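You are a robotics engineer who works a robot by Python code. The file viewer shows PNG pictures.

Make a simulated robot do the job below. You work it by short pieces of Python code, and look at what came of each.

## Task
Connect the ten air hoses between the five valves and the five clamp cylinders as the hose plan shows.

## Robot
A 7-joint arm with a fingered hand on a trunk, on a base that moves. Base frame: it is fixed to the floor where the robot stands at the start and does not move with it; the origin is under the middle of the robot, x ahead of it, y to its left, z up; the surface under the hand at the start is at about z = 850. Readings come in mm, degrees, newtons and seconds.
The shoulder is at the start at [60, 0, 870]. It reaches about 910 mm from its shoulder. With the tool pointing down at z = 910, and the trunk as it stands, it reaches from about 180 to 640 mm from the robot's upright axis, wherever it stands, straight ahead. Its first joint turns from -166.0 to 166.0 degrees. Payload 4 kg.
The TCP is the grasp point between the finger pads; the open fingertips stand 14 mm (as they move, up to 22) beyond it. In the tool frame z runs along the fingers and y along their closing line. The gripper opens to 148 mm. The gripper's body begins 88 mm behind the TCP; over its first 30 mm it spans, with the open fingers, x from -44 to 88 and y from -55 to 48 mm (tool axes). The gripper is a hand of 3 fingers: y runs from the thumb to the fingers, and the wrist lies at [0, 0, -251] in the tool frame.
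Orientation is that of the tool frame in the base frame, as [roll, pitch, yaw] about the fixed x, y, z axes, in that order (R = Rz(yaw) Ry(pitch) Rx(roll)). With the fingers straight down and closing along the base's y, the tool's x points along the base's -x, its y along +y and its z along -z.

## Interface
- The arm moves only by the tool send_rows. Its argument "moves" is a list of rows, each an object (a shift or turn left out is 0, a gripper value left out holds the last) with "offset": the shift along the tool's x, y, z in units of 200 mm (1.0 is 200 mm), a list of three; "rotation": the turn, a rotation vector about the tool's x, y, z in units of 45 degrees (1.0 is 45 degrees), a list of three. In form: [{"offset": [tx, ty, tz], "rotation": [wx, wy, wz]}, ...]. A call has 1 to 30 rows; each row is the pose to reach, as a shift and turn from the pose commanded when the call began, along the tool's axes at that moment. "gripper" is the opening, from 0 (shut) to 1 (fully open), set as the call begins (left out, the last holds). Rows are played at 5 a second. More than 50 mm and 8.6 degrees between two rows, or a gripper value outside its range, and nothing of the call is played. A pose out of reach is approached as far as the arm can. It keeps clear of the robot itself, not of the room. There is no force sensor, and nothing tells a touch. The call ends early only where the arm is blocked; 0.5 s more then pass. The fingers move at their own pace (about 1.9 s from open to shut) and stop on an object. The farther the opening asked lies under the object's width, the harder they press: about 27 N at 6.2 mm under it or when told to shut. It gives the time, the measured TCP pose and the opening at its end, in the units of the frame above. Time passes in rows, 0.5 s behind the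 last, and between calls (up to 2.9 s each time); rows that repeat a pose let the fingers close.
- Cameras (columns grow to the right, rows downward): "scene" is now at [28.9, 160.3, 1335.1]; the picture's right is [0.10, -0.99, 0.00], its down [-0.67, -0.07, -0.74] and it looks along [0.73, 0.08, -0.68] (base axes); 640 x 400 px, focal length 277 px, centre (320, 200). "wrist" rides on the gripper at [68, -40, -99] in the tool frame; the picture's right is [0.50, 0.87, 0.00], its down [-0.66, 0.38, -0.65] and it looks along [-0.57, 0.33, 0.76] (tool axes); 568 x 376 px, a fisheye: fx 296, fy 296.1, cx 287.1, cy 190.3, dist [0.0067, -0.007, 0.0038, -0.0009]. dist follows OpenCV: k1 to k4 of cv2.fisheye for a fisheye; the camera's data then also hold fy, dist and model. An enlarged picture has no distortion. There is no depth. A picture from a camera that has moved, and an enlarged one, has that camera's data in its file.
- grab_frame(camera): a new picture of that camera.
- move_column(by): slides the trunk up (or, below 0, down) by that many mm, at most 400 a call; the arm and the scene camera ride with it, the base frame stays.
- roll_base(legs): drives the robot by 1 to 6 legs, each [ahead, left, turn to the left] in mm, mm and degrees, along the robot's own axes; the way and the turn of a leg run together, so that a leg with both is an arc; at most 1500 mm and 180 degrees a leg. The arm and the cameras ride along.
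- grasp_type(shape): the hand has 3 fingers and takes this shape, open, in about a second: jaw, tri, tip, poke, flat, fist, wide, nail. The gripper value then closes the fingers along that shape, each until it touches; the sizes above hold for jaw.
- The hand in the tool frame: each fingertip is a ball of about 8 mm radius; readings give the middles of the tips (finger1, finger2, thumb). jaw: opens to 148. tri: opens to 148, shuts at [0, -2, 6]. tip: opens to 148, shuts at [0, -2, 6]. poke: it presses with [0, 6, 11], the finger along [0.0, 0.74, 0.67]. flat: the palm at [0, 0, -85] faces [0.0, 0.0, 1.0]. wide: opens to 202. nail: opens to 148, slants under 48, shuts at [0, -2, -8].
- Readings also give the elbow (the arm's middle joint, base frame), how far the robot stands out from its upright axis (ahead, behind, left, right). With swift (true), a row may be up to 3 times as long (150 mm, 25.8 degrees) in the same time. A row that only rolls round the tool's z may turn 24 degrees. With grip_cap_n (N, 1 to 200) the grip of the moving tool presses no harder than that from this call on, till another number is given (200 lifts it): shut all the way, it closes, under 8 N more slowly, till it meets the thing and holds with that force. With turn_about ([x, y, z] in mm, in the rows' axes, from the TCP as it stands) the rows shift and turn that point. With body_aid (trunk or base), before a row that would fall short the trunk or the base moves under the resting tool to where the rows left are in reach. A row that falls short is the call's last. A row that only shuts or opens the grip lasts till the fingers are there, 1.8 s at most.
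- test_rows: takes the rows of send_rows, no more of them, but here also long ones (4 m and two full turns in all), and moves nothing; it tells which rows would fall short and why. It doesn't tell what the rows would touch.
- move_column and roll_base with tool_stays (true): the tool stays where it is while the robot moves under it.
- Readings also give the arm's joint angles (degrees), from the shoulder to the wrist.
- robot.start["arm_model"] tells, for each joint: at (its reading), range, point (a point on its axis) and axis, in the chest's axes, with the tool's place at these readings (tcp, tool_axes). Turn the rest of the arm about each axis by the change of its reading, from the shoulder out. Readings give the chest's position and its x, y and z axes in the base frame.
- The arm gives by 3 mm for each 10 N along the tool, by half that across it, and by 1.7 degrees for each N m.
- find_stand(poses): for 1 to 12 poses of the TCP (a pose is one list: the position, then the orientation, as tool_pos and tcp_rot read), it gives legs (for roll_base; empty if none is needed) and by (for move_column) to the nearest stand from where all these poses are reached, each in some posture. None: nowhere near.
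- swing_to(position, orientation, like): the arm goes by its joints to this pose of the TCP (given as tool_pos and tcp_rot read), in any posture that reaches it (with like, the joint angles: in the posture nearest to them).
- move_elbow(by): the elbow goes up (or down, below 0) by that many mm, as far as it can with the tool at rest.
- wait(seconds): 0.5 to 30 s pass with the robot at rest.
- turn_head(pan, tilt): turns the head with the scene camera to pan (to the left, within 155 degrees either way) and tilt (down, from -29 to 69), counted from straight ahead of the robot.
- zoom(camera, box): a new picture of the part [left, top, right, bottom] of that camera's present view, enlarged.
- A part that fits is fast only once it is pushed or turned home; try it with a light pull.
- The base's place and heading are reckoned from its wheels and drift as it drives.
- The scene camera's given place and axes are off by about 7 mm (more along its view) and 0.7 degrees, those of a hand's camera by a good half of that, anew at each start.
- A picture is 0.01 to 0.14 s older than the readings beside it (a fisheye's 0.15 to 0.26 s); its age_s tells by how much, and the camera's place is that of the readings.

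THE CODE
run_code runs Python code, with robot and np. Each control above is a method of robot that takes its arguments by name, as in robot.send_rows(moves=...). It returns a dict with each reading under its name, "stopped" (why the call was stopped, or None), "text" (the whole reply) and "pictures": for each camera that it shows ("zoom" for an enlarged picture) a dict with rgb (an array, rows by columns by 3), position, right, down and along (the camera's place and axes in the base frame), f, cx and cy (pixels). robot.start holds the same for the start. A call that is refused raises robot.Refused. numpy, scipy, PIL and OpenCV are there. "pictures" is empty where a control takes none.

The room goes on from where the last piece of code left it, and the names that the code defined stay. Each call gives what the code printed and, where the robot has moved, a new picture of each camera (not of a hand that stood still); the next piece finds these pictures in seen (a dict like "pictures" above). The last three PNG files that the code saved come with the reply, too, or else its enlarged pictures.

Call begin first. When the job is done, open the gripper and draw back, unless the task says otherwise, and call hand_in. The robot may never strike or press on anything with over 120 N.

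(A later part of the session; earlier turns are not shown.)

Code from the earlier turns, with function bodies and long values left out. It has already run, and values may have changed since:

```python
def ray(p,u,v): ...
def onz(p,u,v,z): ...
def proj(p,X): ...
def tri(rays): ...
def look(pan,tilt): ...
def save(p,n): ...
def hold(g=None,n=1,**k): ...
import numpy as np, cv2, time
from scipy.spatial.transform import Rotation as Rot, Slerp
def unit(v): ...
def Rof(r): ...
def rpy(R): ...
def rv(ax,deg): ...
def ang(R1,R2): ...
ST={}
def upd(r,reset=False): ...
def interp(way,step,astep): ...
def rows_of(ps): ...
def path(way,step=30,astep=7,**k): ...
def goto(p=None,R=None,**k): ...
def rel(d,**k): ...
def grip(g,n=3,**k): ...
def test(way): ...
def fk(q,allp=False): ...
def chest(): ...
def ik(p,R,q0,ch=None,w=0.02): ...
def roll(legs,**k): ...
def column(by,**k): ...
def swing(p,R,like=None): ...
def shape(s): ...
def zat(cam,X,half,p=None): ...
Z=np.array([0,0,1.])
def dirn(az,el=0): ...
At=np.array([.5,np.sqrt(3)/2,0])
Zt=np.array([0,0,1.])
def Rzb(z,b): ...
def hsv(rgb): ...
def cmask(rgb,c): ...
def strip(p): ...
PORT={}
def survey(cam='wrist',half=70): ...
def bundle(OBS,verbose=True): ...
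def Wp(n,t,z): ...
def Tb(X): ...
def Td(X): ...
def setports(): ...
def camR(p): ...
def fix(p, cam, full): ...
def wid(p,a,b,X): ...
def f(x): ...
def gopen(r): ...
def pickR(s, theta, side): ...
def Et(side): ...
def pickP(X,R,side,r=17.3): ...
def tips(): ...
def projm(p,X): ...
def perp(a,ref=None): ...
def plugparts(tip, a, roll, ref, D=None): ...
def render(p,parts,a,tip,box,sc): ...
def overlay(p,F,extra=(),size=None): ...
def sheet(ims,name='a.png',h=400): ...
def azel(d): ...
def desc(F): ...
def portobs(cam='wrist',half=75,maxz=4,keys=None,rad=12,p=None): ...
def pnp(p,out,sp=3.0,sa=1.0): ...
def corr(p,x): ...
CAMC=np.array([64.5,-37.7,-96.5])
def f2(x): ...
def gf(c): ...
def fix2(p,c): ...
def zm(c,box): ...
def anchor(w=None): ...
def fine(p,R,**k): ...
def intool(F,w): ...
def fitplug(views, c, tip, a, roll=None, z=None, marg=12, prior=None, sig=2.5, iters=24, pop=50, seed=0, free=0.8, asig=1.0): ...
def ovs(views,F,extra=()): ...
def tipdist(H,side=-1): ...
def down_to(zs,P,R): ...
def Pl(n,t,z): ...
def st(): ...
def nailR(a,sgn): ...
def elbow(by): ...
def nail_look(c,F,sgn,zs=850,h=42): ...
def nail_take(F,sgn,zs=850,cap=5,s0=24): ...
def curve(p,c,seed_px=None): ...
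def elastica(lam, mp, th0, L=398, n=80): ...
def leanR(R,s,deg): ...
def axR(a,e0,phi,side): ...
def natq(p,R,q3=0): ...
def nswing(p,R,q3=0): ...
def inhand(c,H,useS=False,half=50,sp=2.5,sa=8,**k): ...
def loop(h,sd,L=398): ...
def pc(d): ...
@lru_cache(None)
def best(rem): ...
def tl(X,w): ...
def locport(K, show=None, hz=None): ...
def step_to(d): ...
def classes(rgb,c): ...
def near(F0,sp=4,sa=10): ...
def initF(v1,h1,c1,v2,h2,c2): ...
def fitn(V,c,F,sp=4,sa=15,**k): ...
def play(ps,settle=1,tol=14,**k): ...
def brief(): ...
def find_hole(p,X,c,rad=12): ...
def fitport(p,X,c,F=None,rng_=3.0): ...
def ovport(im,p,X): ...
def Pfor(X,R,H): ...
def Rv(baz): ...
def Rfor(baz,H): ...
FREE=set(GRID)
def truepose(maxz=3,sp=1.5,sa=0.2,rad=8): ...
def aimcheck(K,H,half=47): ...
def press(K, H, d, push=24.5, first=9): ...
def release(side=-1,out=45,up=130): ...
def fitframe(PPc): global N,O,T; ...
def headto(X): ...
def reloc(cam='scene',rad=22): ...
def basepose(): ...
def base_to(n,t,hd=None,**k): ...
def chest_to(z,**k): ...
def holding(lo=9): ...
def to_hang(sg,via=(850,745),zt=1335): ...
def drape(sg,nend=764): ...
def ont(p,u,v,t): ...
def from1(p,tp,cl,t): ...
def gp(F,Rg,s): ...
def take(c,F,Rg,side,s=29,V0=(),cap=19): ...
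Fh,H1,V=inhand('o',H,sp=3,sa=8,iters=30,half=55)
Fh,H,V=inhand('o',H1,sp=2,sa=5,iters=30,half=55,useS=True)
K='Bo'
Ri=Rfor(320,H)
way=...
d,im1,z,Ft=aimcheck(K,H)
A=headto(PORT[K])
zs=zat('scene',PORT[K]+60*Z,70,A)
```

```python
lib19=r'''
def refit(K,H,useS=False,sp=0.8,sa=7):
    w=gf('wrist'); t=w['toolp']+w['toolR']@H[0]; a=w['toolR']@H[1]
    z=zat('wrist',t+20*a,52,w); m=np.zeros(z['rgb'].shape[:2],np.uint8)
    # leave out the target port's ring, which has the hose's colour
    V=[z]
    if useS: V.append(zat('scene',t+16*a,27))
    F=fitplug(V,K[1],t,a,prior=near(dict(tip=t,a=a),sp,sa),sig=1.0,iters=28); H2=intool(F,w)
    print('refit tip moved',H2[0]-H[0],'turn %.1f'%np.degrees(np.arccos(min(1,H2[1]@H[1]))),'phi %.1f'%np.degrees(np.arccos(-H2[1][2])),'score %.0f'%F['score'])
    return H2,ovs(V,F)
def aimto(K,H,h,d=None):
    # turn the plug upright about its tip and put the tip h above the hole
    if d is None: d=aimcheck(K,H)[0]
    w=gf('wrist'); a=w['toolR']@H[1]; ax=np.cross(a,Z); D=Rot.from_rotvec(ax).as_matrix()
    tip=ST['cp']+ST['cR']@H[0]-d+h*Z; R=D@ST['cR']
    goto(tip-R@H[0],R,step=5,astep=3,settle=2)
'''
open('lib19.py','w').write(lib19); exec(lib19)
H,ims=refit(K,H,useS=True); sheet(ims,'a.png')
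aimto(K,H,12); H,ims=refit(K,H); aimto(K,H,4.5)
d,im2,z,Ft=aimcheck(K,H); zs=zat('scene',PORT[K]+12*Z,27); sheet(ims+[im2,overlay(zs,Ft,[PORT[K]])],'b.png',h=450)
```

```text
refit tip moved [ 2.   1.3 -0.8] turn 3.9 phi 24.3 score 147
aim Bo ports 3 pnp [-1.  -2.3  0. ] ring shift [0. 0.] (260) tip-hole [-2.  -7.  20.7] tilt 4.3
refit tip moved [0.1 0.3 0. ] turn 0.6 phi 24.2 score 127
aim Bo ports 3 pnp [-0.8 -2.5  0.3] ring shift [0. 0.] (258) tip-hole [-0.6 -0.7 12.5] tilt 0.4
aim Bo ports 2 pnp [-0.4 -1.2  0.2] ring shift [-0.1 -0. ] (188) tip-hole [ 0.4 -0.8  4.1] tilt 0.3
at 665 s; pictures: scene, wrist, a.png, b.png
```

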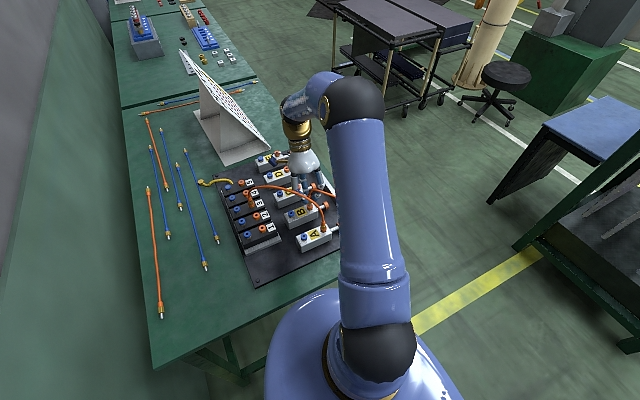

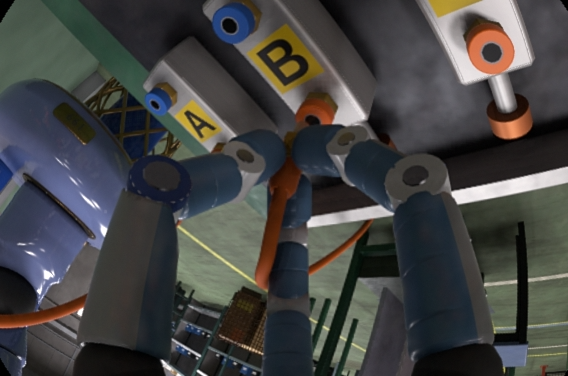

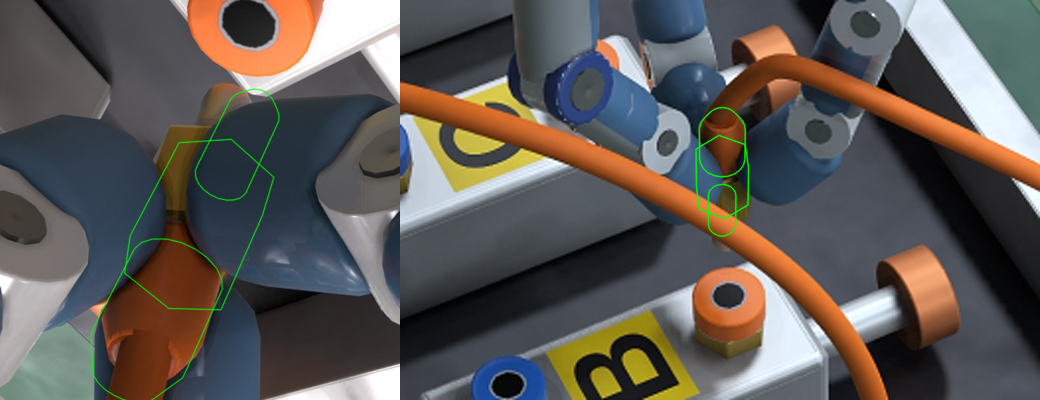

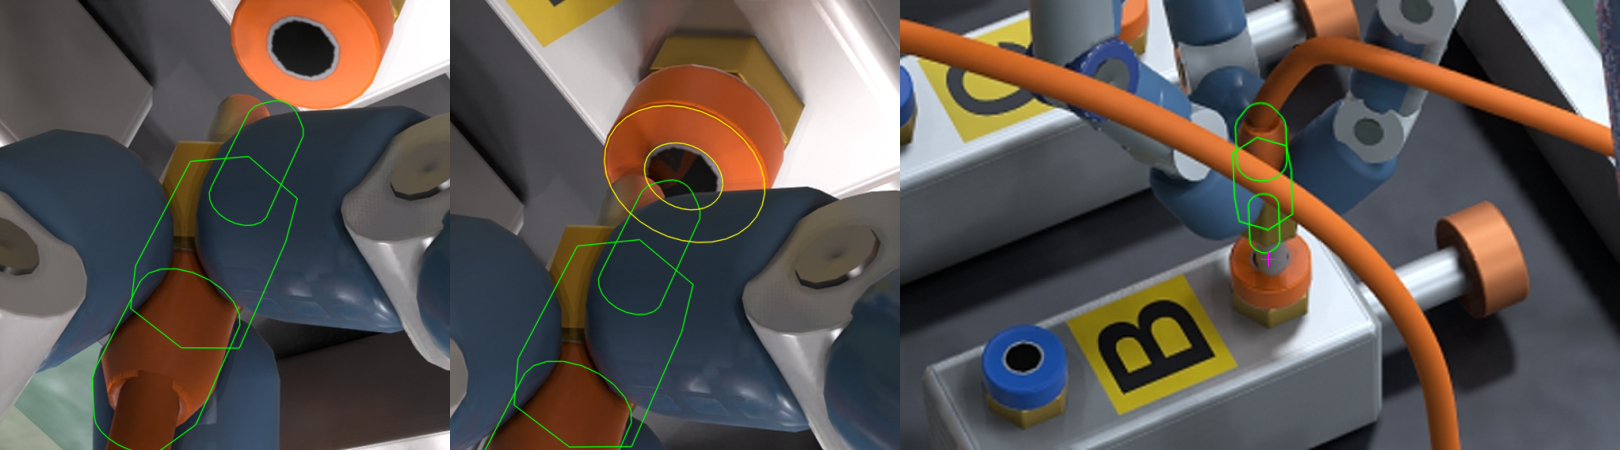

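```python
lib20=r'''
def shiftH(H,z,du,dv,size,sc=29):
    k=z['rgb'].shape[0]/size; R=z['toolR']; c=z['position']
    tip=z['toolp_c']+R@H[0] if 'toolp_c' in z else c+R@(H[0]-CAMC); u,v=proj(z,tip); o,d=ray(z,u+du*k,v+dv*k)
    ol=CAMC; dl=R.T@d; C=H[0]+sc*H[1]; b=(C-ol)@dl; t=b+np.sqrt(max(0,sc**2-(np.sum((C-ol)**2)-b*b)))
    tp=ol+t*dl; return tp,unit(C-tp)
def edgemaps(p,c):
    g=cv2.GaussianBlur(p['rgb'],(0,0),1.6).astype(np.float32); L=np.log(g+12)
    gx=cv2.Sobel(L,cv2.CV_32F,1,0,ksize=3)/8; gy=cv2.Sobel(L,cv2.CV_32F,0,1,ksize=3)/8
    fing=(np.abs(classes(p['rgb'],c)[1]+0.05)<0.01).astype(np.uint8)
    fing=cv2.dilate(cv2.morphologyEx(fing,cv2.MORPH_OPEN,np.ones((7,7),np.uint8)),np.ones((7,7),np.uint8))
    return gx,gy,fing
def edgescore(p,E,parts,a,tip):
    gx,gy,fing=E; Hh,Ww=fing.shape; s=p['f']/np.linalg.norm(tip-p['position'])
    hs=[cv2.convexHull(projm(p,P).astype(np.float32))[:,0] for P in parts[:3]]
    order=[0,1,2] if (p['position']-tip-23*a)@a>0 else [2,1,0]; S=0
    for j,i in enumerate(order):
        h=hs[i].astype(float); d=np.roll(h,-1,0)-h; l=np.hypot(d[:,0],d[:,1])+1e-9; cl=np.r_[0,np.cumsum(l)]
        t=np.arange(0,cl[-1],0.35*s); k=np.searchsorted(cl,t,'right')-1; q=h[k]+d[k]*((t-cl[k])/l[k])[:,None]; n=np.stack([d[k,1],-d[k,0]],1)/l[k,None]
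        ok=(q[:,0]>1)&(q[:,0]<Ww-2)&(q[:,1]>1)&(q[:,1]<Hh-2)
        for i2 in order[j+1:]:
            h2=hs[i2].astype(float); d2=np.roll(h2,-1,0)-h2
            cr=d2[None,:,0]*(q[:,None,1]-h2[None,:,1])-d2[None,:,1]*(q[:,None,0]-h2[None,:,0])
            ok&=~((cr>0).all(1)|(cr<0).all(1))
        q,n=q[ok],n[ok]; x,y=np.round(q[:,0]).astype(int),np.round(q[:,1]).astype(int); vis=fing[y,x]==0
        gn=np.linalg.norm(gx[y,x]*n[:,:1]+gy[y,x]*n[:,1:],axis=1); gt=np.linalg.norm(-gx[y,x]*n[:,1:]+gy[y,x]*n[:,:1],axis=1)
        e=np.clip((gn-1.5*gt)/0.06,0,1)-0.15
        S+=(e*vis).sum()*0.35*(2.0 if i==0 else 1.0)
    return S
def refit(K,H,useS=False,sp=0.8,sa=8,z=None,we=1.5,c=None):
    c=c or K[1]
    if z is None:
        w=gf('wrist'); t=w['toolp']+w['toolR']@H[0]; z=zat('wrist',t+20*(w['toolR']@H[1]),52,w)
    R=z['toolR']; tp=z['position']-R@CAMC; t=tp+R@H[0]; a=R@H[1]; V=[z]
    if useS: V.append(zat('scene',t+16*a,27))
    F=fitedge(V,c,dict(tip=t,a=a),sp,sa,we); H2=(R.T@(F['tip']-tp),R.T@F['a'])
    print('refit tip',H2[0],'moved',H2[0]-H[0],'turn %.1f'%np.degrees(np.arccos(min(1,H2[1]@H[1]))),'phi %.1f'%np.degrees(np.arccos(-H2[1][2])),'score %.0f'%F['score'])
    return H2,ovs(V,F)
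def fitedge(V,c,F0,sp,sa,we=1.5,iters=30,pop=60,seed=0,free=0.8):
    rng=np.random.default_rng(seed); tip,a=F0['tip'],unit(F0['a']); ref=np.cross(perp(a)[0],a); u,v=perp(a,ref); data=[]; pr=near(F0,sp,sa)
    for p in V:
        s=p['f']/np.linalg.norm(tip+23*a-p['position']); q=projm(p,[tip,tip+50*a]); Hh,Ww=p['rgb'].shape[:2]
        lo=np.clip(q.min(0)-16*s,0,[Ww-8,Hh-8]).astype(int); hi=np.clip(q.max(0)+16*s,lo+8,[Ww,Hh]).astype(int); sc=6.0/s
        sub=cv2.resize(p['rgb'][lo[1]:hi[1],lo[0]:hi[0]],None,fx=sc,fy=sc,interpolation=cv2.INTER_AREA if sc<1 else cv2.INTER_CUBIC)
        L=classes(sub,c); L[0]=np.where((L[2]>0)|(L[1]>0),0.1,L[0]*0.7)
        data.append((p,lo,sc,L,np.concatenate([np.zeros_like(L[:1]),L]).reshape(5,-1),edgemaps(p,c)))
    nv=len(V)
    def dec(x):
        aa=unit(a+(x[3]*u+x[4]*v)*np.radians(sa)*0.55); m=tip+28*a+x[:3]*sp*0.7
        return m-28*aa,aa,x[5]*0.45,[np.zeros(3)]+[(x[6+2*i]*V[i+1]['right']+x[7+2*i]*V[i+1]['down'])*free for i in range(nv-1)]
    def score(x):
        t,aa,ro,sh=dec(x); parts=plugparts(t,aa,ro,ref); S=-pr(t,aa)
        for (p,lo,sc,L,Lf,E),d in zip(data,sh):
            pp=[P+d for P in parts]; lab=render(p,pp,aa,t,(lo[0],lo[1],L.shape[2],L.shape[1]),sc).ravel(); nz=np.flatnonzero(lab)
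            S+=Lf[lab[nz],nz].sum()/36-4*(d@d)/free**2+we*edgescore(p,E,pp,aa,t)
        return S
    n=6+2*(nv-1); m=np.zeros(n); C=np.eye(n); best=(score(m),m)
    for it in range(iters):
        X=rng.multivariate_normal(m,C,pop*(3 if it<2 else 1)); sc_=np.array([score(x) for x in X]); i=np.argsort(-sc_)[:pop//5]
        if sc_[i[0]]>best[0]: best=(sc_[i[0]],X[i[0]])
        w=np.log(len(i)+.5)-np.log(np.arange(len(i))+1); w/=w.sum(); d=X[i]-m
        C=0.7*C+0.3*(d.T*w)@d+1e-4*np.eye(n); m=m+w@d
    if score(m)<best[0]-1: m=best[1]
    t,aa,ro,sh=dec(m); return dict(tip=t,a=aa,roll=ro,ref=ref,score=score(m),sh=sh)
'''
open('lib20.py','w').write(lib20); exec(lib20)
Hm=shiftH(H,z,-34,-6,450); print(Hm[0],np.degrees(np.arccos(-Hm[1][2])))
t0=time.time(); Ha,ia=refit(K,H); print(time.time()-t0); Hb,ib=refit(K,Hm,useS=True); sheet(ia+ib,h=450)
```

```text
[ 8.5  5.2 32.8] 18.12623353128177
refit tip [ 8.6  5.1 32.8] moved [-1.7 -3.3  1.1] turn 5.7 phi 19.4 score 170
10.213568449020386
refit tip [ 8.3  5.2 33.6] moved [-0.3  0.   0.7] turn 1.6 phi 19.1 score 355
at 665 s; pictures: a.png
```

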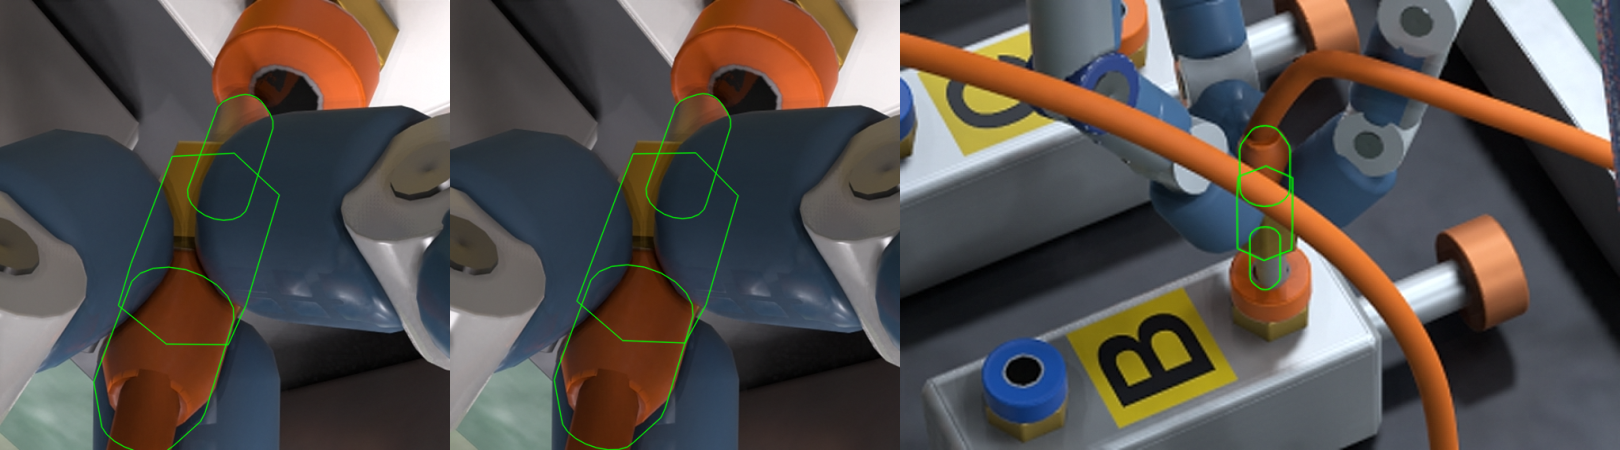

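```python
H=((Ha[0]+Hb[0])/2,unit(Ha[1]+Hb[1]))
aimto(K,H,4); d,im2,z,Ft=aimcheck(K,H); zs=zat('scene',PORT[K]+12*Z,27); sheet([im2,z['rgb'],overlay(zs,Ft,[PORT[K]])],h=450)
```

```text
aim Bo ports 2 pnp [-0.4 -1.2  0.2] ring shift [-0.1  0.1] (181) tip-hole [2.8 2.2 4.1] tilt 6.0
aim Bo ports 3 pnp [-0.4 -1.  -0.9] ring shift [-0.1  0.1] (205) tip-hole [0.1 0.7 5. ] tilt 0.2
at 667 s; pictures: scene, wrist, a.png
```

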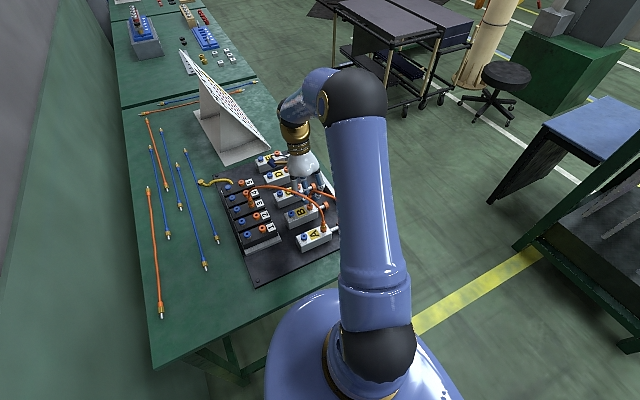

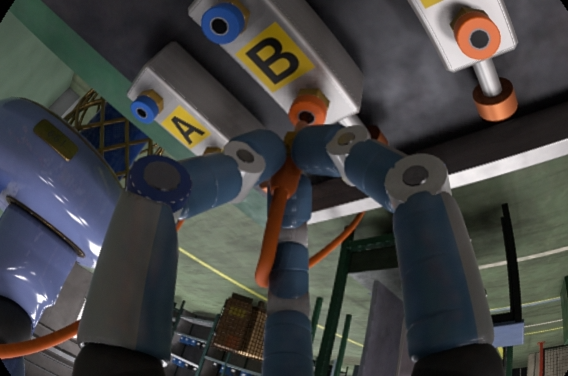

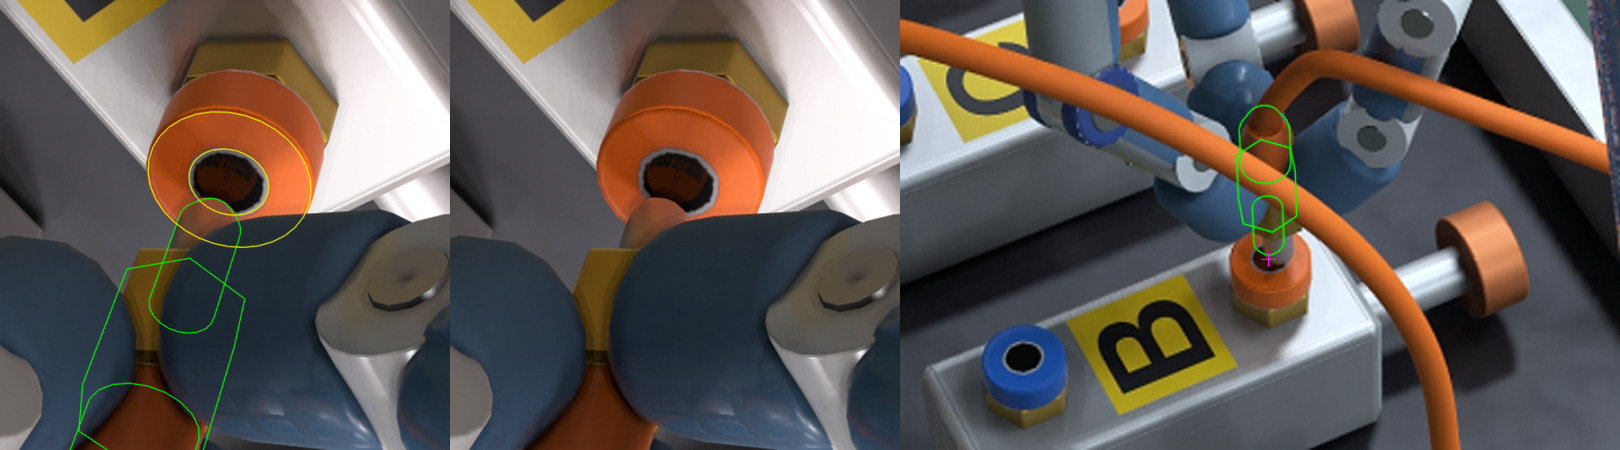

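```python
def crop(p,X,r,size=500):
    u,v=proj(p,X); s=size/(2*r); M=np.array([[s,0,size/2-s*u],[0,s,size/2-s*v]])
    q=dict(p); q['rgb']=cv2.warpAffine(p['rgb'],M,(size,size),flags=cv2.INTER_CUBIC); q['f']=p['f']*s; q['fy']=p.get('fy',p['f'])*s; q['cx']=s*(p['cx']-u)+size/2; q['cy']=s*(p['cy']-v)+size/2; return q
zs=zat('scene',PORT[K]+12*Z,20); cs=crop(zs,PORT[K]+8*Z,110)
sheet([cs['rgb'],overlay(cs,Ft,[PORT[K]])],h=500)
```

```text
at 667 s; pictures: a.png
```

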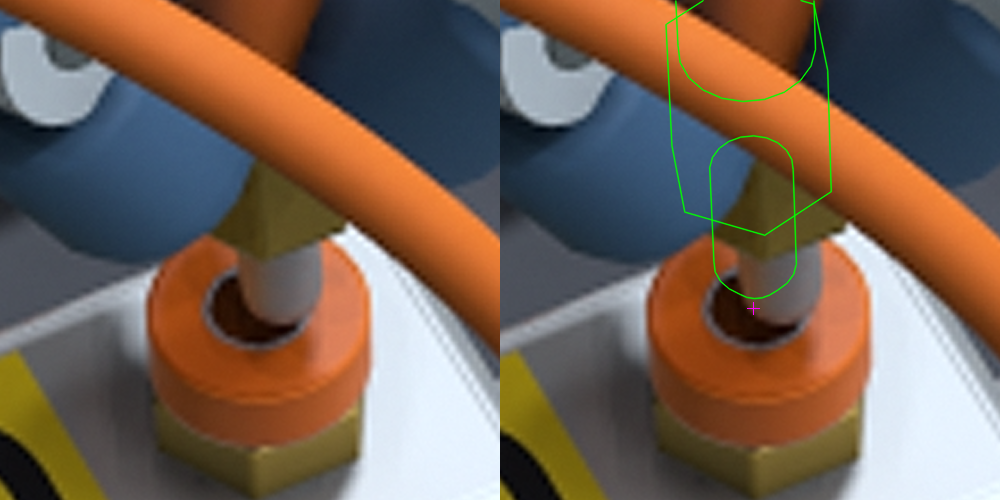

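```python
lib21=r'''
def joint(K,H,sp=1.8,sa=6,useS=True):
    w,x,out=truepose(); R=w['toolR']; F=dict(tip=w['toolp']+x[:3]+R@H[0],a=R@H[1])
    z=corr(zat('wrist',F['tip']+14*Z,56,w),x); Xp,s1=fitport(z,PORT[K],K[1],F); z['position']=z['position']-(Xp-PORT[K]); F['tip']=F['tip']-(Xp-PORT[K]); V=[z]; s2=0
    if useS:
        zs=zat('scene',PORT[K]+18*Z,20); cs=crop(zs,PORT[K]+18*Z,170,500); Xs,s2=fitport(cs,PORT[K],K[1],F,rng_=3.0)
        if s2>90: cs['position']=cs['position']-(Xs-PORT[K]); V.append(cs)
    G=fitedge(V,K[1],F,sp,sa,free=0.25); tp=z['position']-R@CAMC; H2=(R.T@(G['tip']-tp),R.T@G['a']); d=G['tip']-PORT[K]
    print('joint',K,'views',len(V),'rings %.0f %.0f'%(s1,s2),'ports',len(out),'tip in tool',H2[0],'moved',Td(G['tip']-F['tip']),'tip-hole',Td(d),'tilt %.1f'%(90-azel(G['a'])[1]),'phi %.1f'%np.degrees(np.arccos(-H2[1][2])))
    return H2,d,[ovport(im,p,PORT[K]) for im,p in zip(ovs(V,G),V)]
'''
open('lib21.py','w').write(lib21); exec(lib21)
o,dw_=ray(z,*proj(z,Ft['tip'])); print(dw_@cs['right'],dw_@cs['down'])
H0=(H[0]+2.6*z['toolR'].T@dw_,H[1])
H2,d,ims=joint(K,H0); sheet(ims,h=500)
```

```text
0.592911796673887 0.6966399047314642
joint Bo views 2 rings 206 196 ports 3 tip in tool [ 7.1  6.2 36.5] moved [-0.4  0.6 -0.9] tip-hole [-1.3  2.6  2. ] tilt 2.9 phi 16.7
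at 667 s; pictures: a.png
```

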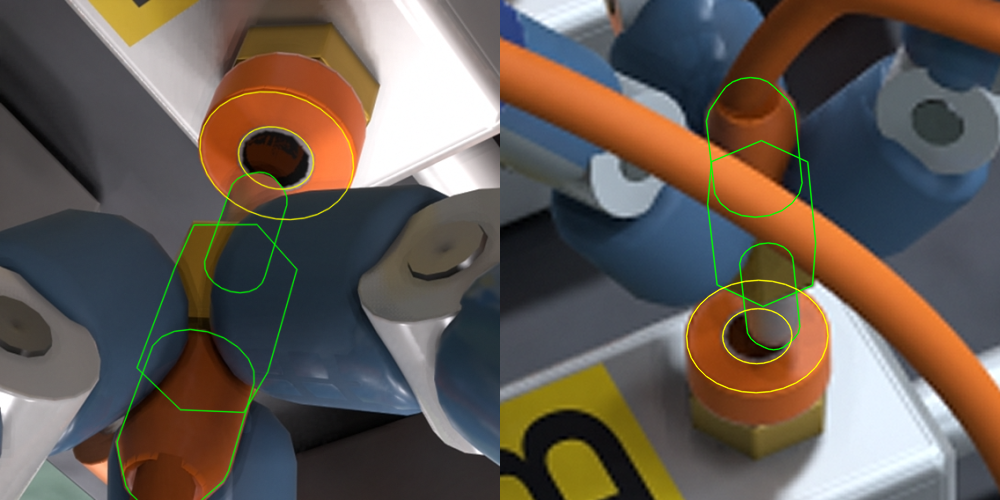

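```python
H=H2; aimto(K,H,3.5,d); H,d,ims=joint(K,H,sp=0.8,sa=3); sheet(ims,'a.png')
if np.hypot(*d[:2])<1.5:
    ok,im=press(K,H,d); print(ok); sheet(im,'b.png')
```

```text
joint Bo views 2 rings 196 202 ports 2 tip in tool [ 7.4  6.  36.3] moved [ 0.3 -0.3  0.1] tip-hole [0.2 0.8 3.2] tilt 0.4 phi 16.7
  cmd 5 reached 3.8 lateral [0.2 0.5] gap 8.5
  cmd 12 reached 9.8 lateral [1.4 0.7] gap 9.2
  cmd 18 reached 13.9 lateral [1.6 0.8] gap 9.4
  cmd 24 reached 16.4 lateral [1.  1.1] gap 9.7
  cmd 10 reached 12.3 lateral [ 1.5 -0.7] gap 9.6
True
at 678 s; pictures: scene, wrist, a.png, b.png
```

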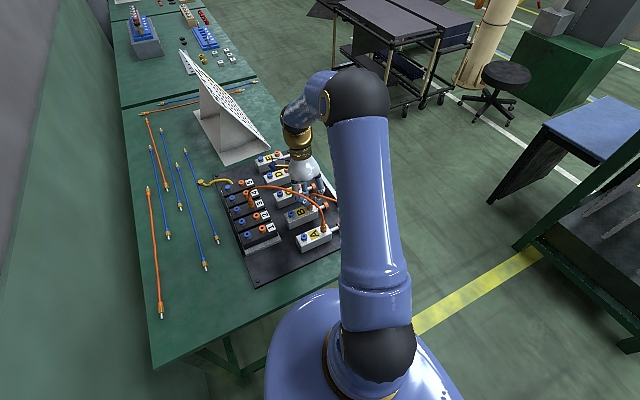

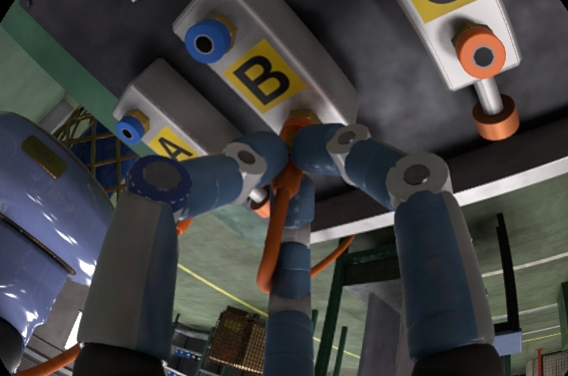

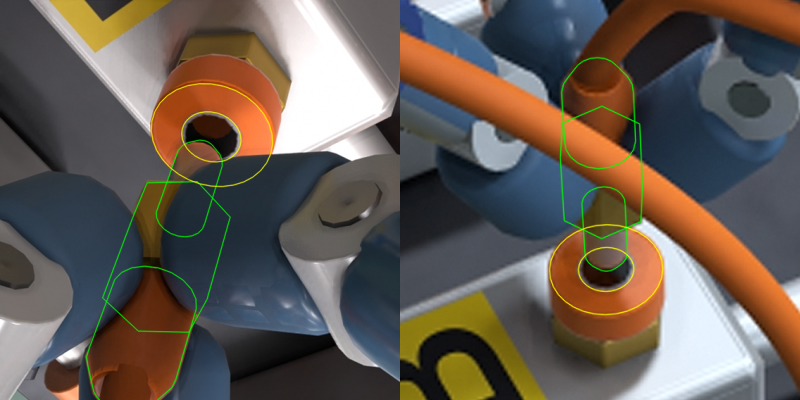

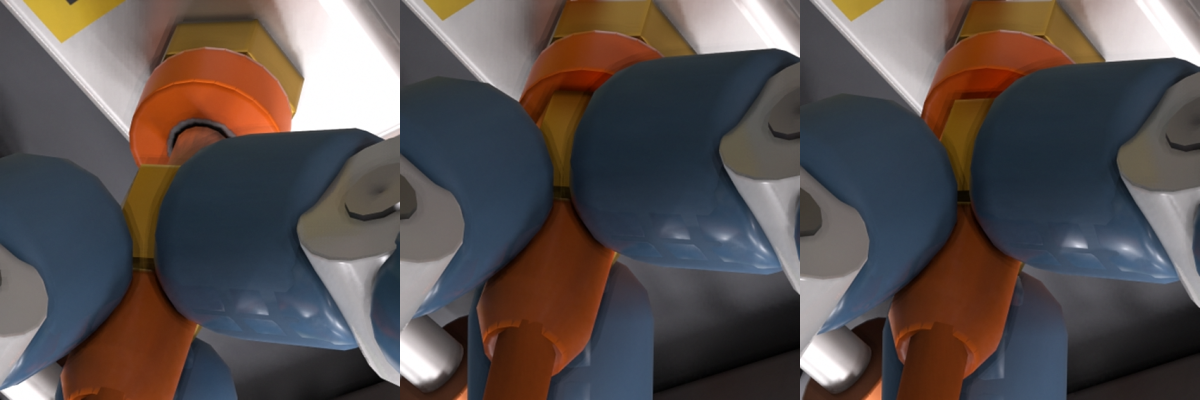

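```python
release(up=200); FREE.discard('Bo'); brief()
goto(Wp(560,700,1250),Rv(20)); A=headto(Wp(520,560,916)); zs=zat('scene',Wp(500,560,916),75,A)
F=dict(tip=Wp(887,597,856.7),a=dirn(-90)); sg=-1
shape('nail'); grip(gopen(22),grip_cap_n=5); Rn=nailR(F['a'],sg)
goto(Wp(860,660,1220),Rv(90)); nswing(Wp(880,620,1150),Rn,q3=10)
F,im=nail_look('b',F,sg,h=50); sheet([im,zs['rgb']])
```

```text
t 684.5 tcp [ 538.9  503.3 1140.5] err [-1.  -0.3  1.3] gap 26.9 q [ 18  40  15  56 -10 102  64] base [ 636.7 1051.5] hd -89.7 chest 1140 
like [ -28.6   14.7    5.3   91.6   -1.4   73.8 -115.8] 0.0
t 696.6 tcp [ 880.   619.7 1148.9] err [0. 0. 0.] gap 29.0 q [ -26   15    9   92   -3   74 -115] base [ 636.7 1051.5] hd -89.7 chest 1140 
tip [891.3 599.  856.7] hosedir az,el [-90.4   0. ] score 412
at 699 s; pictures: scene, wrist, a.png
```

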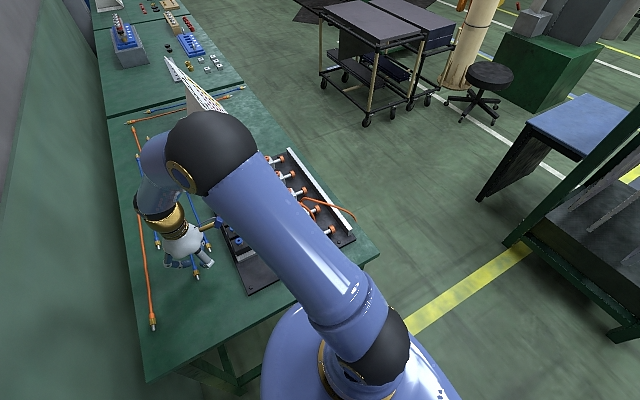

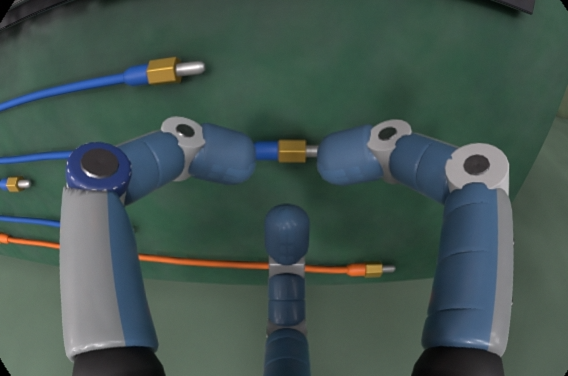

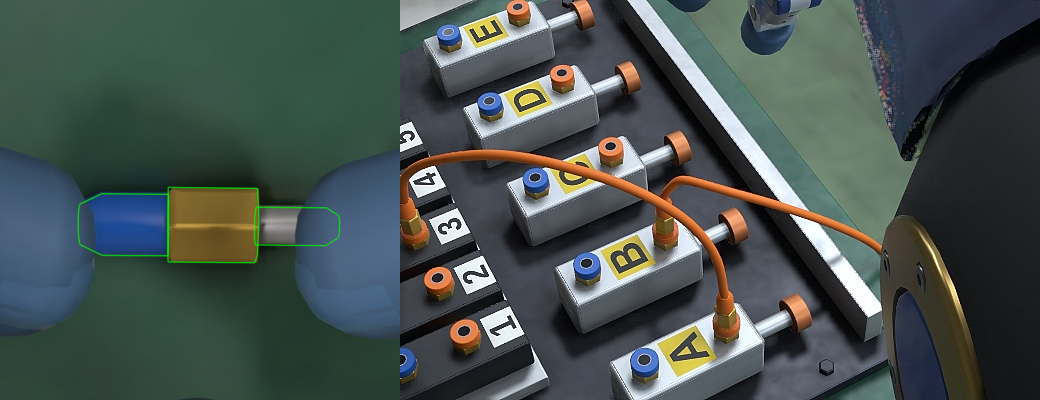

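```python
lib22=r'''
def hexblob(p,X,c,rad=45):
    L=classes(p['rgb'],c); s=p['f']/np.linalg.norm(X-p['position']); u,v=proj(p,X)
    k=max(3,int(1.5*s))|1
    m=cv2.morphologyEx((L[1]>0).astype(np.uint8),cv2.MORPH_CLOSE,np.ones((k,k),np.uint8)); m=cv2.morphologyEx(m,cv2.MORPH_OPEN,np.ones((2*k+1,2*k+1),np.uint8))
    col=cv2.morphologyEx((L[2]>0).astype(np.uint8),cv2.MORPH_OPEN,np.ones((k,k),np.uint8))
    n,lab,stt,cen=cv2.connectedComponentsWithStats(m); best=None
    for i in range(1,n):
        ar=stt[i,4]/s/s; dd=np.hypot(*(cen[i]-[u,v]))/s
        if not(25<ar<420) or dd>rad: continue
        touch=(cv2.dilate((lab==i).astype(np.uint8),np.ones((2*k+1,2*k+1),np.uint8))&col).sum()/s/s
        if touch<3: continue
        if best is None or dd<best[0]: best=(dd,cen[i])
    return None if best is None else best[1]
def findplug(V,c,X,dirs,rad=45):
    hb=[hexblob(p,X,c,rad) for p in V]; rs=[ray(p,*h) for p,h in zip(V,hb) if h is not None]
    if len(rs)<2: print('hex not found',hb); return None
    Xh,e=tri(rs); print('hex at',Tb(Xh),e)
    Fs=[fitplug(V,c,Xh-22*a,a,prior=near(dict(tip=Xh-22*a,a=a),5,25),iters=14,pop=40) for a in dirs]
    return fitn(V,c,max(Fs,key=lambda F:F['score']),sp=3,sa=8)
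def strip_views(c):
    shape('jaw'); grip(gopen(34),grip_cap_n=8); X=Wp(343,733,808)
    path([(Wp(720,765,1020),None),(Wp(420,775,1030),Rv(100))]); 
    goto(Wp(335,765,885),Rv(110),settle=2); w=anchor(); V=[zat('wrist',X,65,w)]
    goto(Wp(310,740,960),Rv(110)); chest_to(1010,tool_stays=True)
    Rg=axR(dirn(0,50),dirn(180)+Z,32,-1); nswing(Wp(315,735,950),Rg,q3=10)
    goto(Wp(325,745,875),Rg,settle=2); w=anchor(); V.insert(0,zat('wrist',X,65,w))
    F=findplug(V,c,X,[dirn(0,45),dirn(0,85)])
    return F,V
'''
open('lib22.py','w').write(lib22); exec(lib22)
ok,im=nail_take(F,sg); holding(); grip(0,3,grip_cap_n=9)
to_hang(sg); wh=gf('wrist'); drape(sg); brief()
F,V=strip_views('b'); sheet([wh['rgb']]+(ovs(V,F) if F else [p['rgb'] for p in V]))
```

```text
gap 29.5 r [22.9 22.2 22.7] z [-8.5 -8.3 -7.8] tcp [885.7 574.8 848.8] err [-0.4 -0.3  0.8]
gap 16.0 r [13.5 15.1 16.9] z [-10.5  -9.2  -8.8] tcp [886.5 573.4 872.9] err [ 0.5 -1.6  0.9]
t 724.1 tcp [ 415.9  742.4 1256.7] err [ 0.9  0.4 -3.3] gap 12.3 q [-11  -7 -48  96  -5  89 -96] base [ 636.7 1051.5] hd -89.7 chest 1140 
t 739.3 tcp [760.4 745.7 913.9] err [-3.6  3.7  0.9] gap 32.1 q [-31  16  -5 144   4  21 -37] base [ 636.7 1051.5] hd -89.7 chest 1139 
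like [ 54.2   9.6   6.3 112.3  -8.1  52.5 106.5] 0.0
t 755.9 tcp [315.2 735.3 949. ] err [0. 0. 0.] gap 52.5 q [ 52  10   4 112  -8  53 106] base [ 636.7 1051.5] hd -89.7 chest 1012 
hex at [347.3 730.2 796.9] [1.73, 1.73]
tip [346.9 731.1 783.6] hosedir az,el [-17.8  89.4] score 407
at 757 s; pictures: scene, wrist, a.png
```

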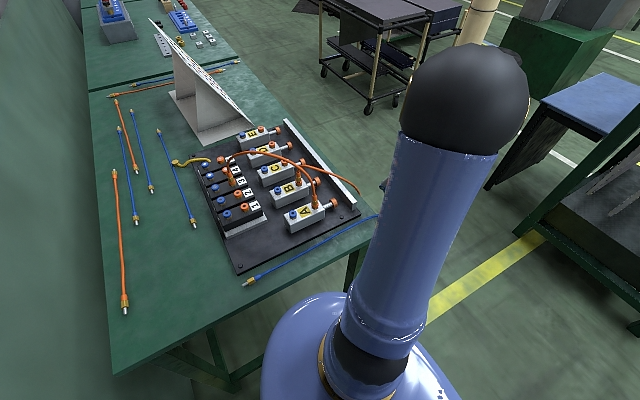

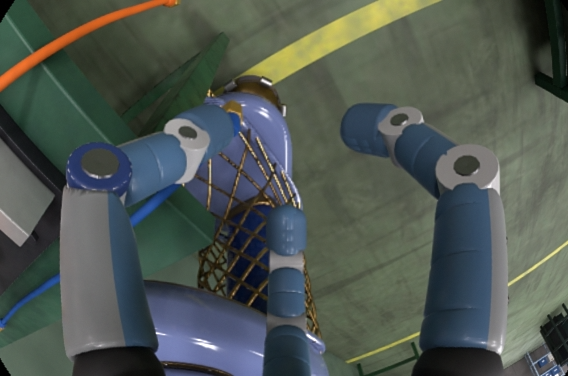

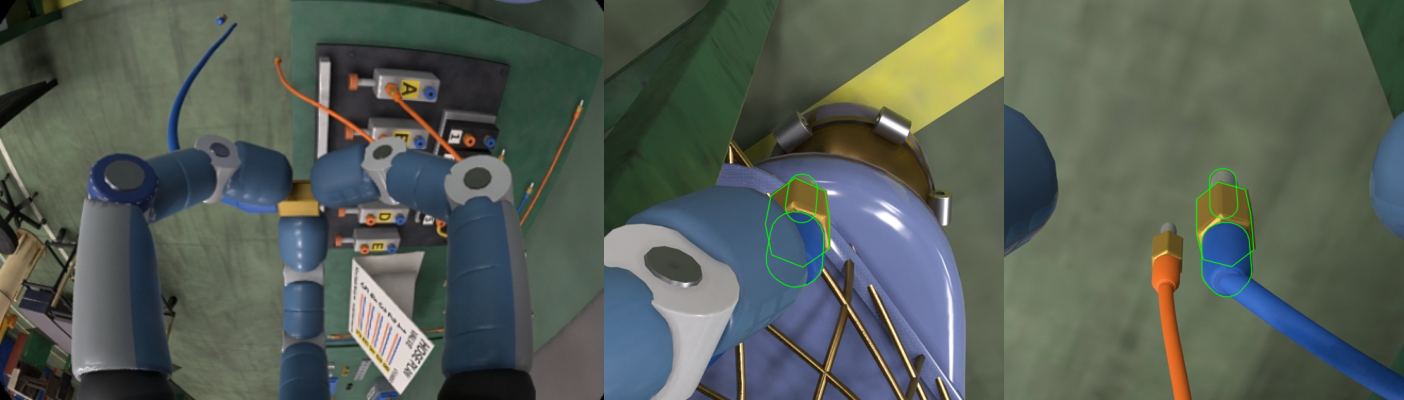

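```python
side=1; Rg=axR(Z,dirn(180),2,side); rel([0,0,70]); nswing(Wp(315,735,940),Rg,q3=10)
E=Rg@Et(side); goto(gp(F,Rg,28)+30*E+25*Z,Rg)
H,ims=take('b',F,Rg,side,s=27.5,V0=[V[1]]); sheet(ims); brief()
```

```text
like [  60.3   15.5    9.2  105.9   -1.4   60.4 -140.7] 0.0
t 762.4 tcp [315.1 734.6 940.4] err [0. 0. 0.] gap 52.5 q [  60   15    9  106   -1   60 -141] base [ 636.7 1051.5] hd -89.7 chest 1010 
tip [348.  732.6 782.9] hosedir az,el [-36.1  89.5] score 518
gap 24.9 r [19.9 20.8 19.5] z [5.8 6.2 5.7] tcp [349.  732.2 819.2] err [ 0.  -0.2  2.7]
gap 10.8 r [12.3 10.5 10.5] z [5.4 5.3 3.6] tcp [348.9 732.3 819.1] err [-0.1 -0.2  2.7]
tip [348.1 735.2 784.8] hosedir az,el [-65.7  88.5] score 212 | in tool [ 2.8 -1.9 34.3] [-0.022, 0.045, -0.999] phi 2.9
s [29.  29.5 30.3] up [-6.7 -5.4 10. ] lat [  8.5 -11.5  -2.2] d [10.8 12.7 10.2]
t 771.1 tcp [348. 733. 819.] err [-1.   0.6  2.5] gap 10.8 q [  57   24    8  119   -3   39 -136] base [ 636.7 1051.5] hd -89.7 chest 1010
at 771 s; pictures: scene, wrist, a.png
```

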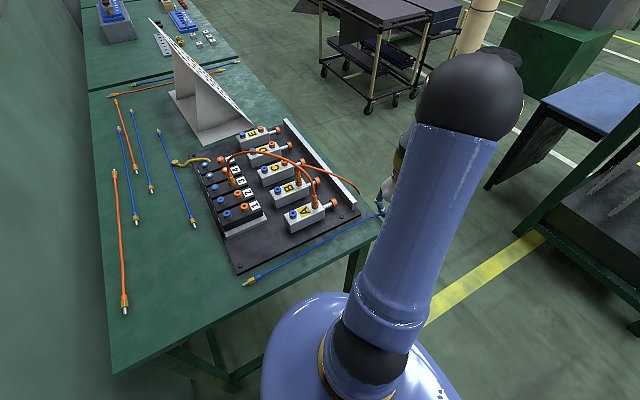

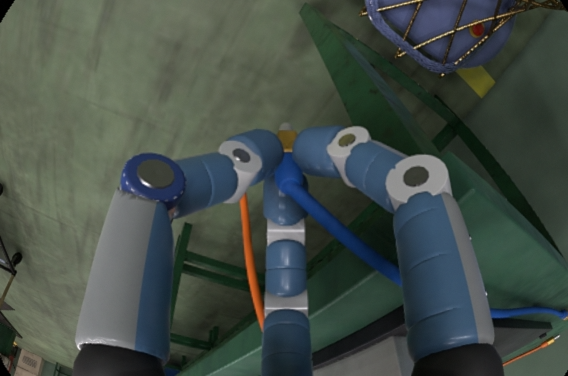

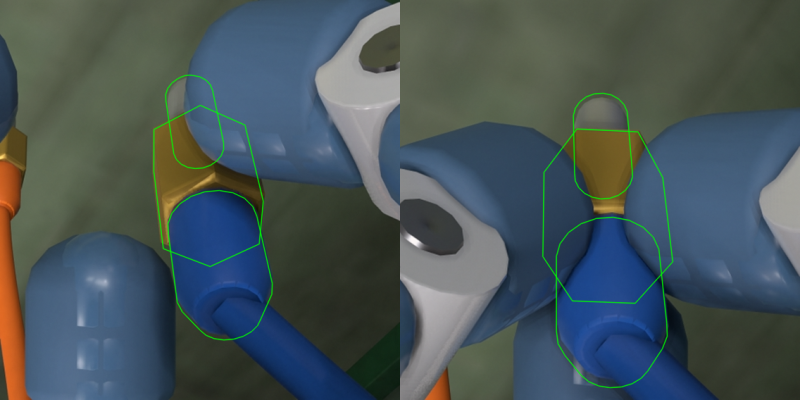

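```python
H=(np.array([0.8,-0.5,36.5]),-Zt)
path([(Wp(340,733,900),None),(Wp(420,738,1000),Rv(120))],step=15); chest_to(1140)
path([(Wp(520,742,1200),Rv(120)),(Wp(450,745,1345),Rv(120)),(Wp(380,750,1345),Rv(30)),(Wp(350,750,1330),Rv(-60)),(Wp(330,720,1180),Rv(-60)),(Wp(340,500,1140),Rv(-60))],step=18,astep=6,settle=3); holding(7); brief()
A=headto(ST['p']-60*Z); H1,ims=refit('Bb',H,useS=True,sp=1.5,sa=5); sheet(ims,'a.png')
K='Bb'; Ri=Rfor(-68,H1)
path([(Wp(450,490,1060),Ri),(Pfor(Wp(540,497,955),Ri,H1),Ri)],step=15,settle=2); brief(); A=headto(PORT[K]); save(zat('scene',PORT[K]+60*Z,75,A),'b.png')
```

```text
t 792.6 tcp [ 339.2  498.8 1140.4] err [-0.8 -1.2  0.4] gap 10.8 q [36 42 10 52 -6 87 62] base [ 636.7 1051.5] hd -89.7 chest 1142 
refit tip [ 1.9 -1.5 34.8] moved [ 1.1 -1.  -1.7] turn 2.1 phi 2.1 score 113
t 805.0 tcp [537.3 501.  989.6] err [-2.3  0.9 -0.2] gap 10.7 q [18 33 10 94 -8 52 93] base [ 636.7 1051.5] hd -89.7 chest 1140
at 808 s; pictures: scene, wrist, a.png, b.png
```

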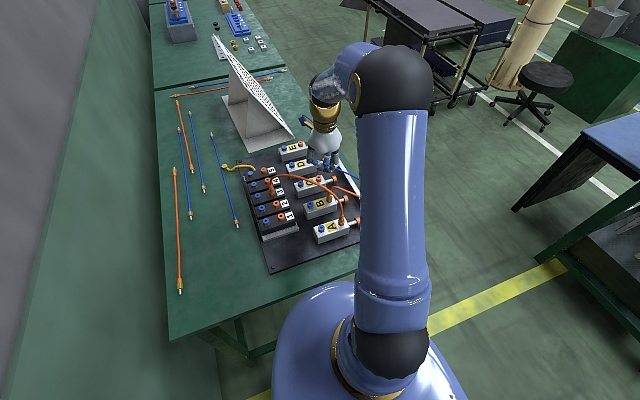

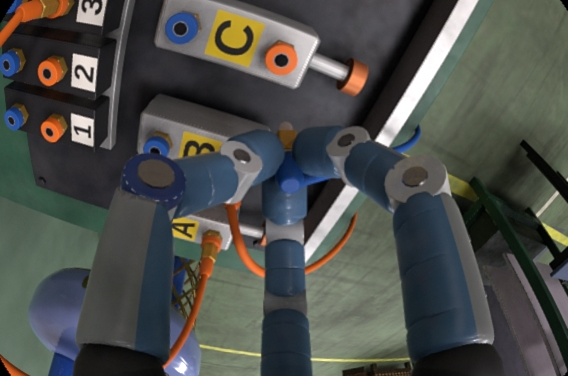

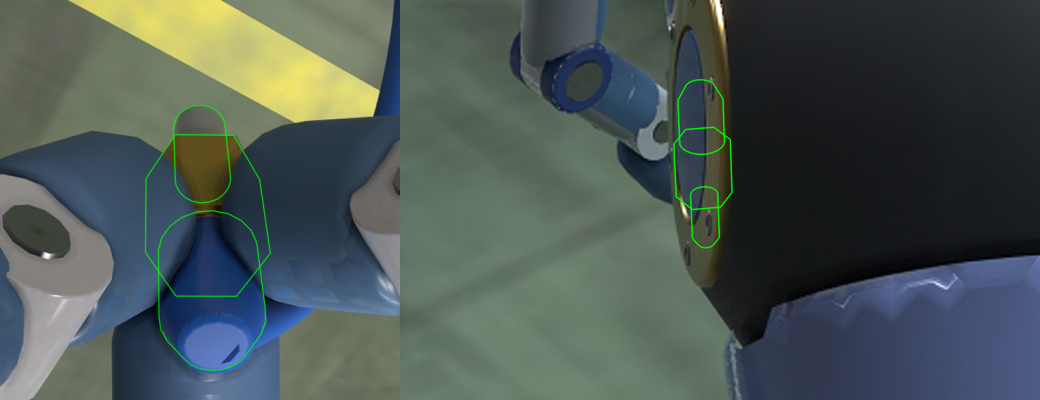

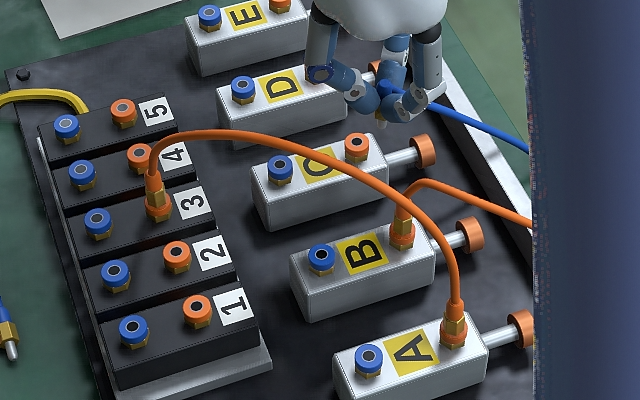

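```python
H=H1; Ri=Rfor(-55,H)
path([(Pfor(Wp(590,520,950),Ri,H),Ri),(Pfor(PORT[K]+26*Z,Ri,H),Ri),(Pfor(PORT[K]+12*Z,Ri,H),Ri)],step=8,settle=2); brief(); anchor()
H,d,ims=joint(K,H,sp=1.8,sa=5); sheet(ims+[zat('scene',PORT[K]+60*Z,75)['rgb']],h=450)
```

```text
t 812.3 tcp [609.2 563.5 963. ] err [ 0.5 -1.6  0.2] gap 10.7 q [ 14  26  12 113 -10  41  90] base [ 636.7 1051.5] hd -89.7 chest 1140 
joint Bb views 2 rings 183 230 ports 3 tip in tool [ 2.5 -2.  35. ] moved [ 0.5 -0.5 -0.2] tip-hole [ 0.7 -4.5 11.5] tilt 4.6 phi 5.7
at 813 s; pictures: scene, wrist, a.png
```

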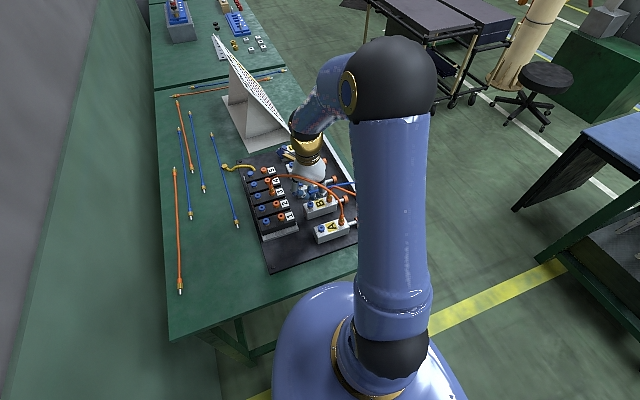

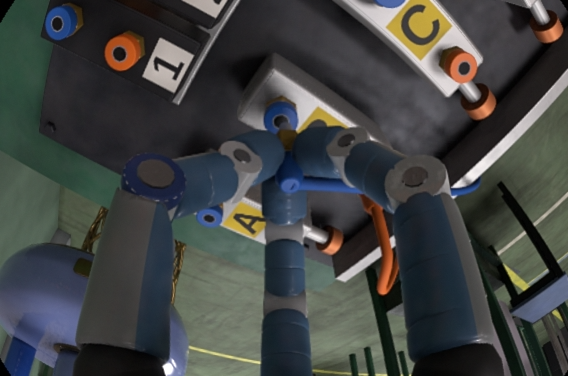

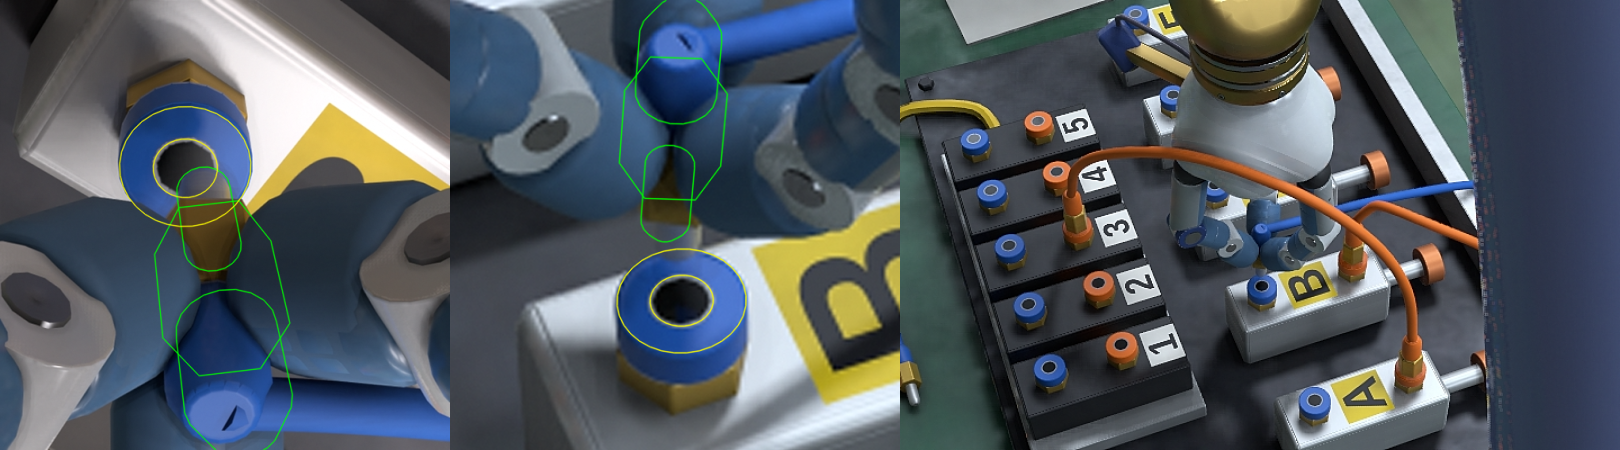

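```python
lib23=r'''
def center():
    f=np.array(ST['r']['fingertips'],float).mean(0); return np.array([f[0]*0.6,f[1]*0.6,5.0])
def setdepth(H,zt):
    # slide the tip along its line of sight to tool-z zt; the axis goes through the middle of the fingertips
    d=H[0]-CAMC; tip=CAMC+d*(zt-CAMC[2])/d[2]; return tip,unit(center()-tip)
def tipfit(K,H,sp=0.5,sa=5):
    H2,ims=refit(K,H,sp=sp,sa=sa); return setdepth(H2,H[0][2]),ims
def touch(K,H,d,sgn=-1):
    R=ST['cR']; al=R@At; al=unit([al[0],al[1],0]); P0=ST['cp']-d+6.8*sgn*al
    goto(P0+7*Z,R,step=5,settle=2); w,x,out=truepose(maxz=2); e0=w['toolp']+x[:3]-ST['cp']; hit=False
    for h in (3,0.5,-2,-4.5,-7,-9.5):
        goto(P0+h*Z,R,step=2.5,settle=1); w,x,out=truepose(maxz=2); tp=w['toolp']+x[:3]; e=tp-ST['cp']-e0
        if e[2]>1.7: hit=True; break
    goto(P0+(h+e[2]+5)*Z,R,step=4,settle=1)
    if not hit: print('no touch'); return H
    dl=H[0]-CAMC; cam=tp+w['toolR']@CAMC; dw=w['toolR']@dl; tip=CAMC+dl*(916-0.08*e[2]*3-cam[2])/dw[2]
    print('touch at',h,'give %.1f'%e[2],'ports',len(out),'tip in tool',H[0],'->',tip)
    return tip,unit(center()-tip)
def hover(K,H,h=3.5,d=None):
    aimto(K,H,h,d); H,ims=tipfit(K,H); d,im,z,Ft=aimcheck(K,H)
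    zs=zat('scene',PORT[K]+14*Z,20); cs=crop(zs,PORT[K]+14*Z,150,500); Xs,s2=fitport(cs,PORT[K],K[1],Ft,rng_=3.0)
    if s2>90: cs['position']=cs['position']-(Xs-PORT[K])
    return H,d,[im,ovport(overlay(cs,dict(tip=PORT[K]+d,a=Ft['a'])),cs,PORT[K])]
'''
open('lib23.py','w').write(lib23); exec(lib23)
H=setdepth(H,38.0); print(H)
aimto(K,H,9); d=aimcheck(K,H)[0]
H=touch(K,H,d); H,d,ims=hover(K,H); sheet(ims,h=500)
```

```text
(array([ 1.1, -1.2, 38. ]), array([-0.,  0., -1.]))
aim Bb ports 3 pnp [-1.1 -1.7  0.2] ring shift [-0.1  0.3] (182) tip-hole [-0.3 -3.2  8.5] tilt 2.9
aim Bb ports 2 pnp [-0.2 -2.3  0.6] ring shift [-0.2  0.1] (201) tip-hole [0.  0.5 8.6] tilt 0.2
touch at -2 give 2.3 ports 1 tip in tool [ 1.1 -1.2 38. ] -> [ 1.1 -1.2 37.9]
aim Bb ports 2 pnp [-0.4 -1.6 -0.5] ring shift [-0.2  0.2] (188) tip-hole [4.9 3.6 6.7] tilt 0.4
refit tip [ 0.6 -1.1 38.1] moved [-0.5  0.2  0.3] turn 2.0 phi 2.6 score 209
aim Bb ports 3 pnp [-1.  -1.8 -0.6] ring shift [-0.2  0.2] (185) tip-hole [-0.2 -0.3  3.1] tilt 0.7
at 820 s; pictures: scene, wrist, a.png
```

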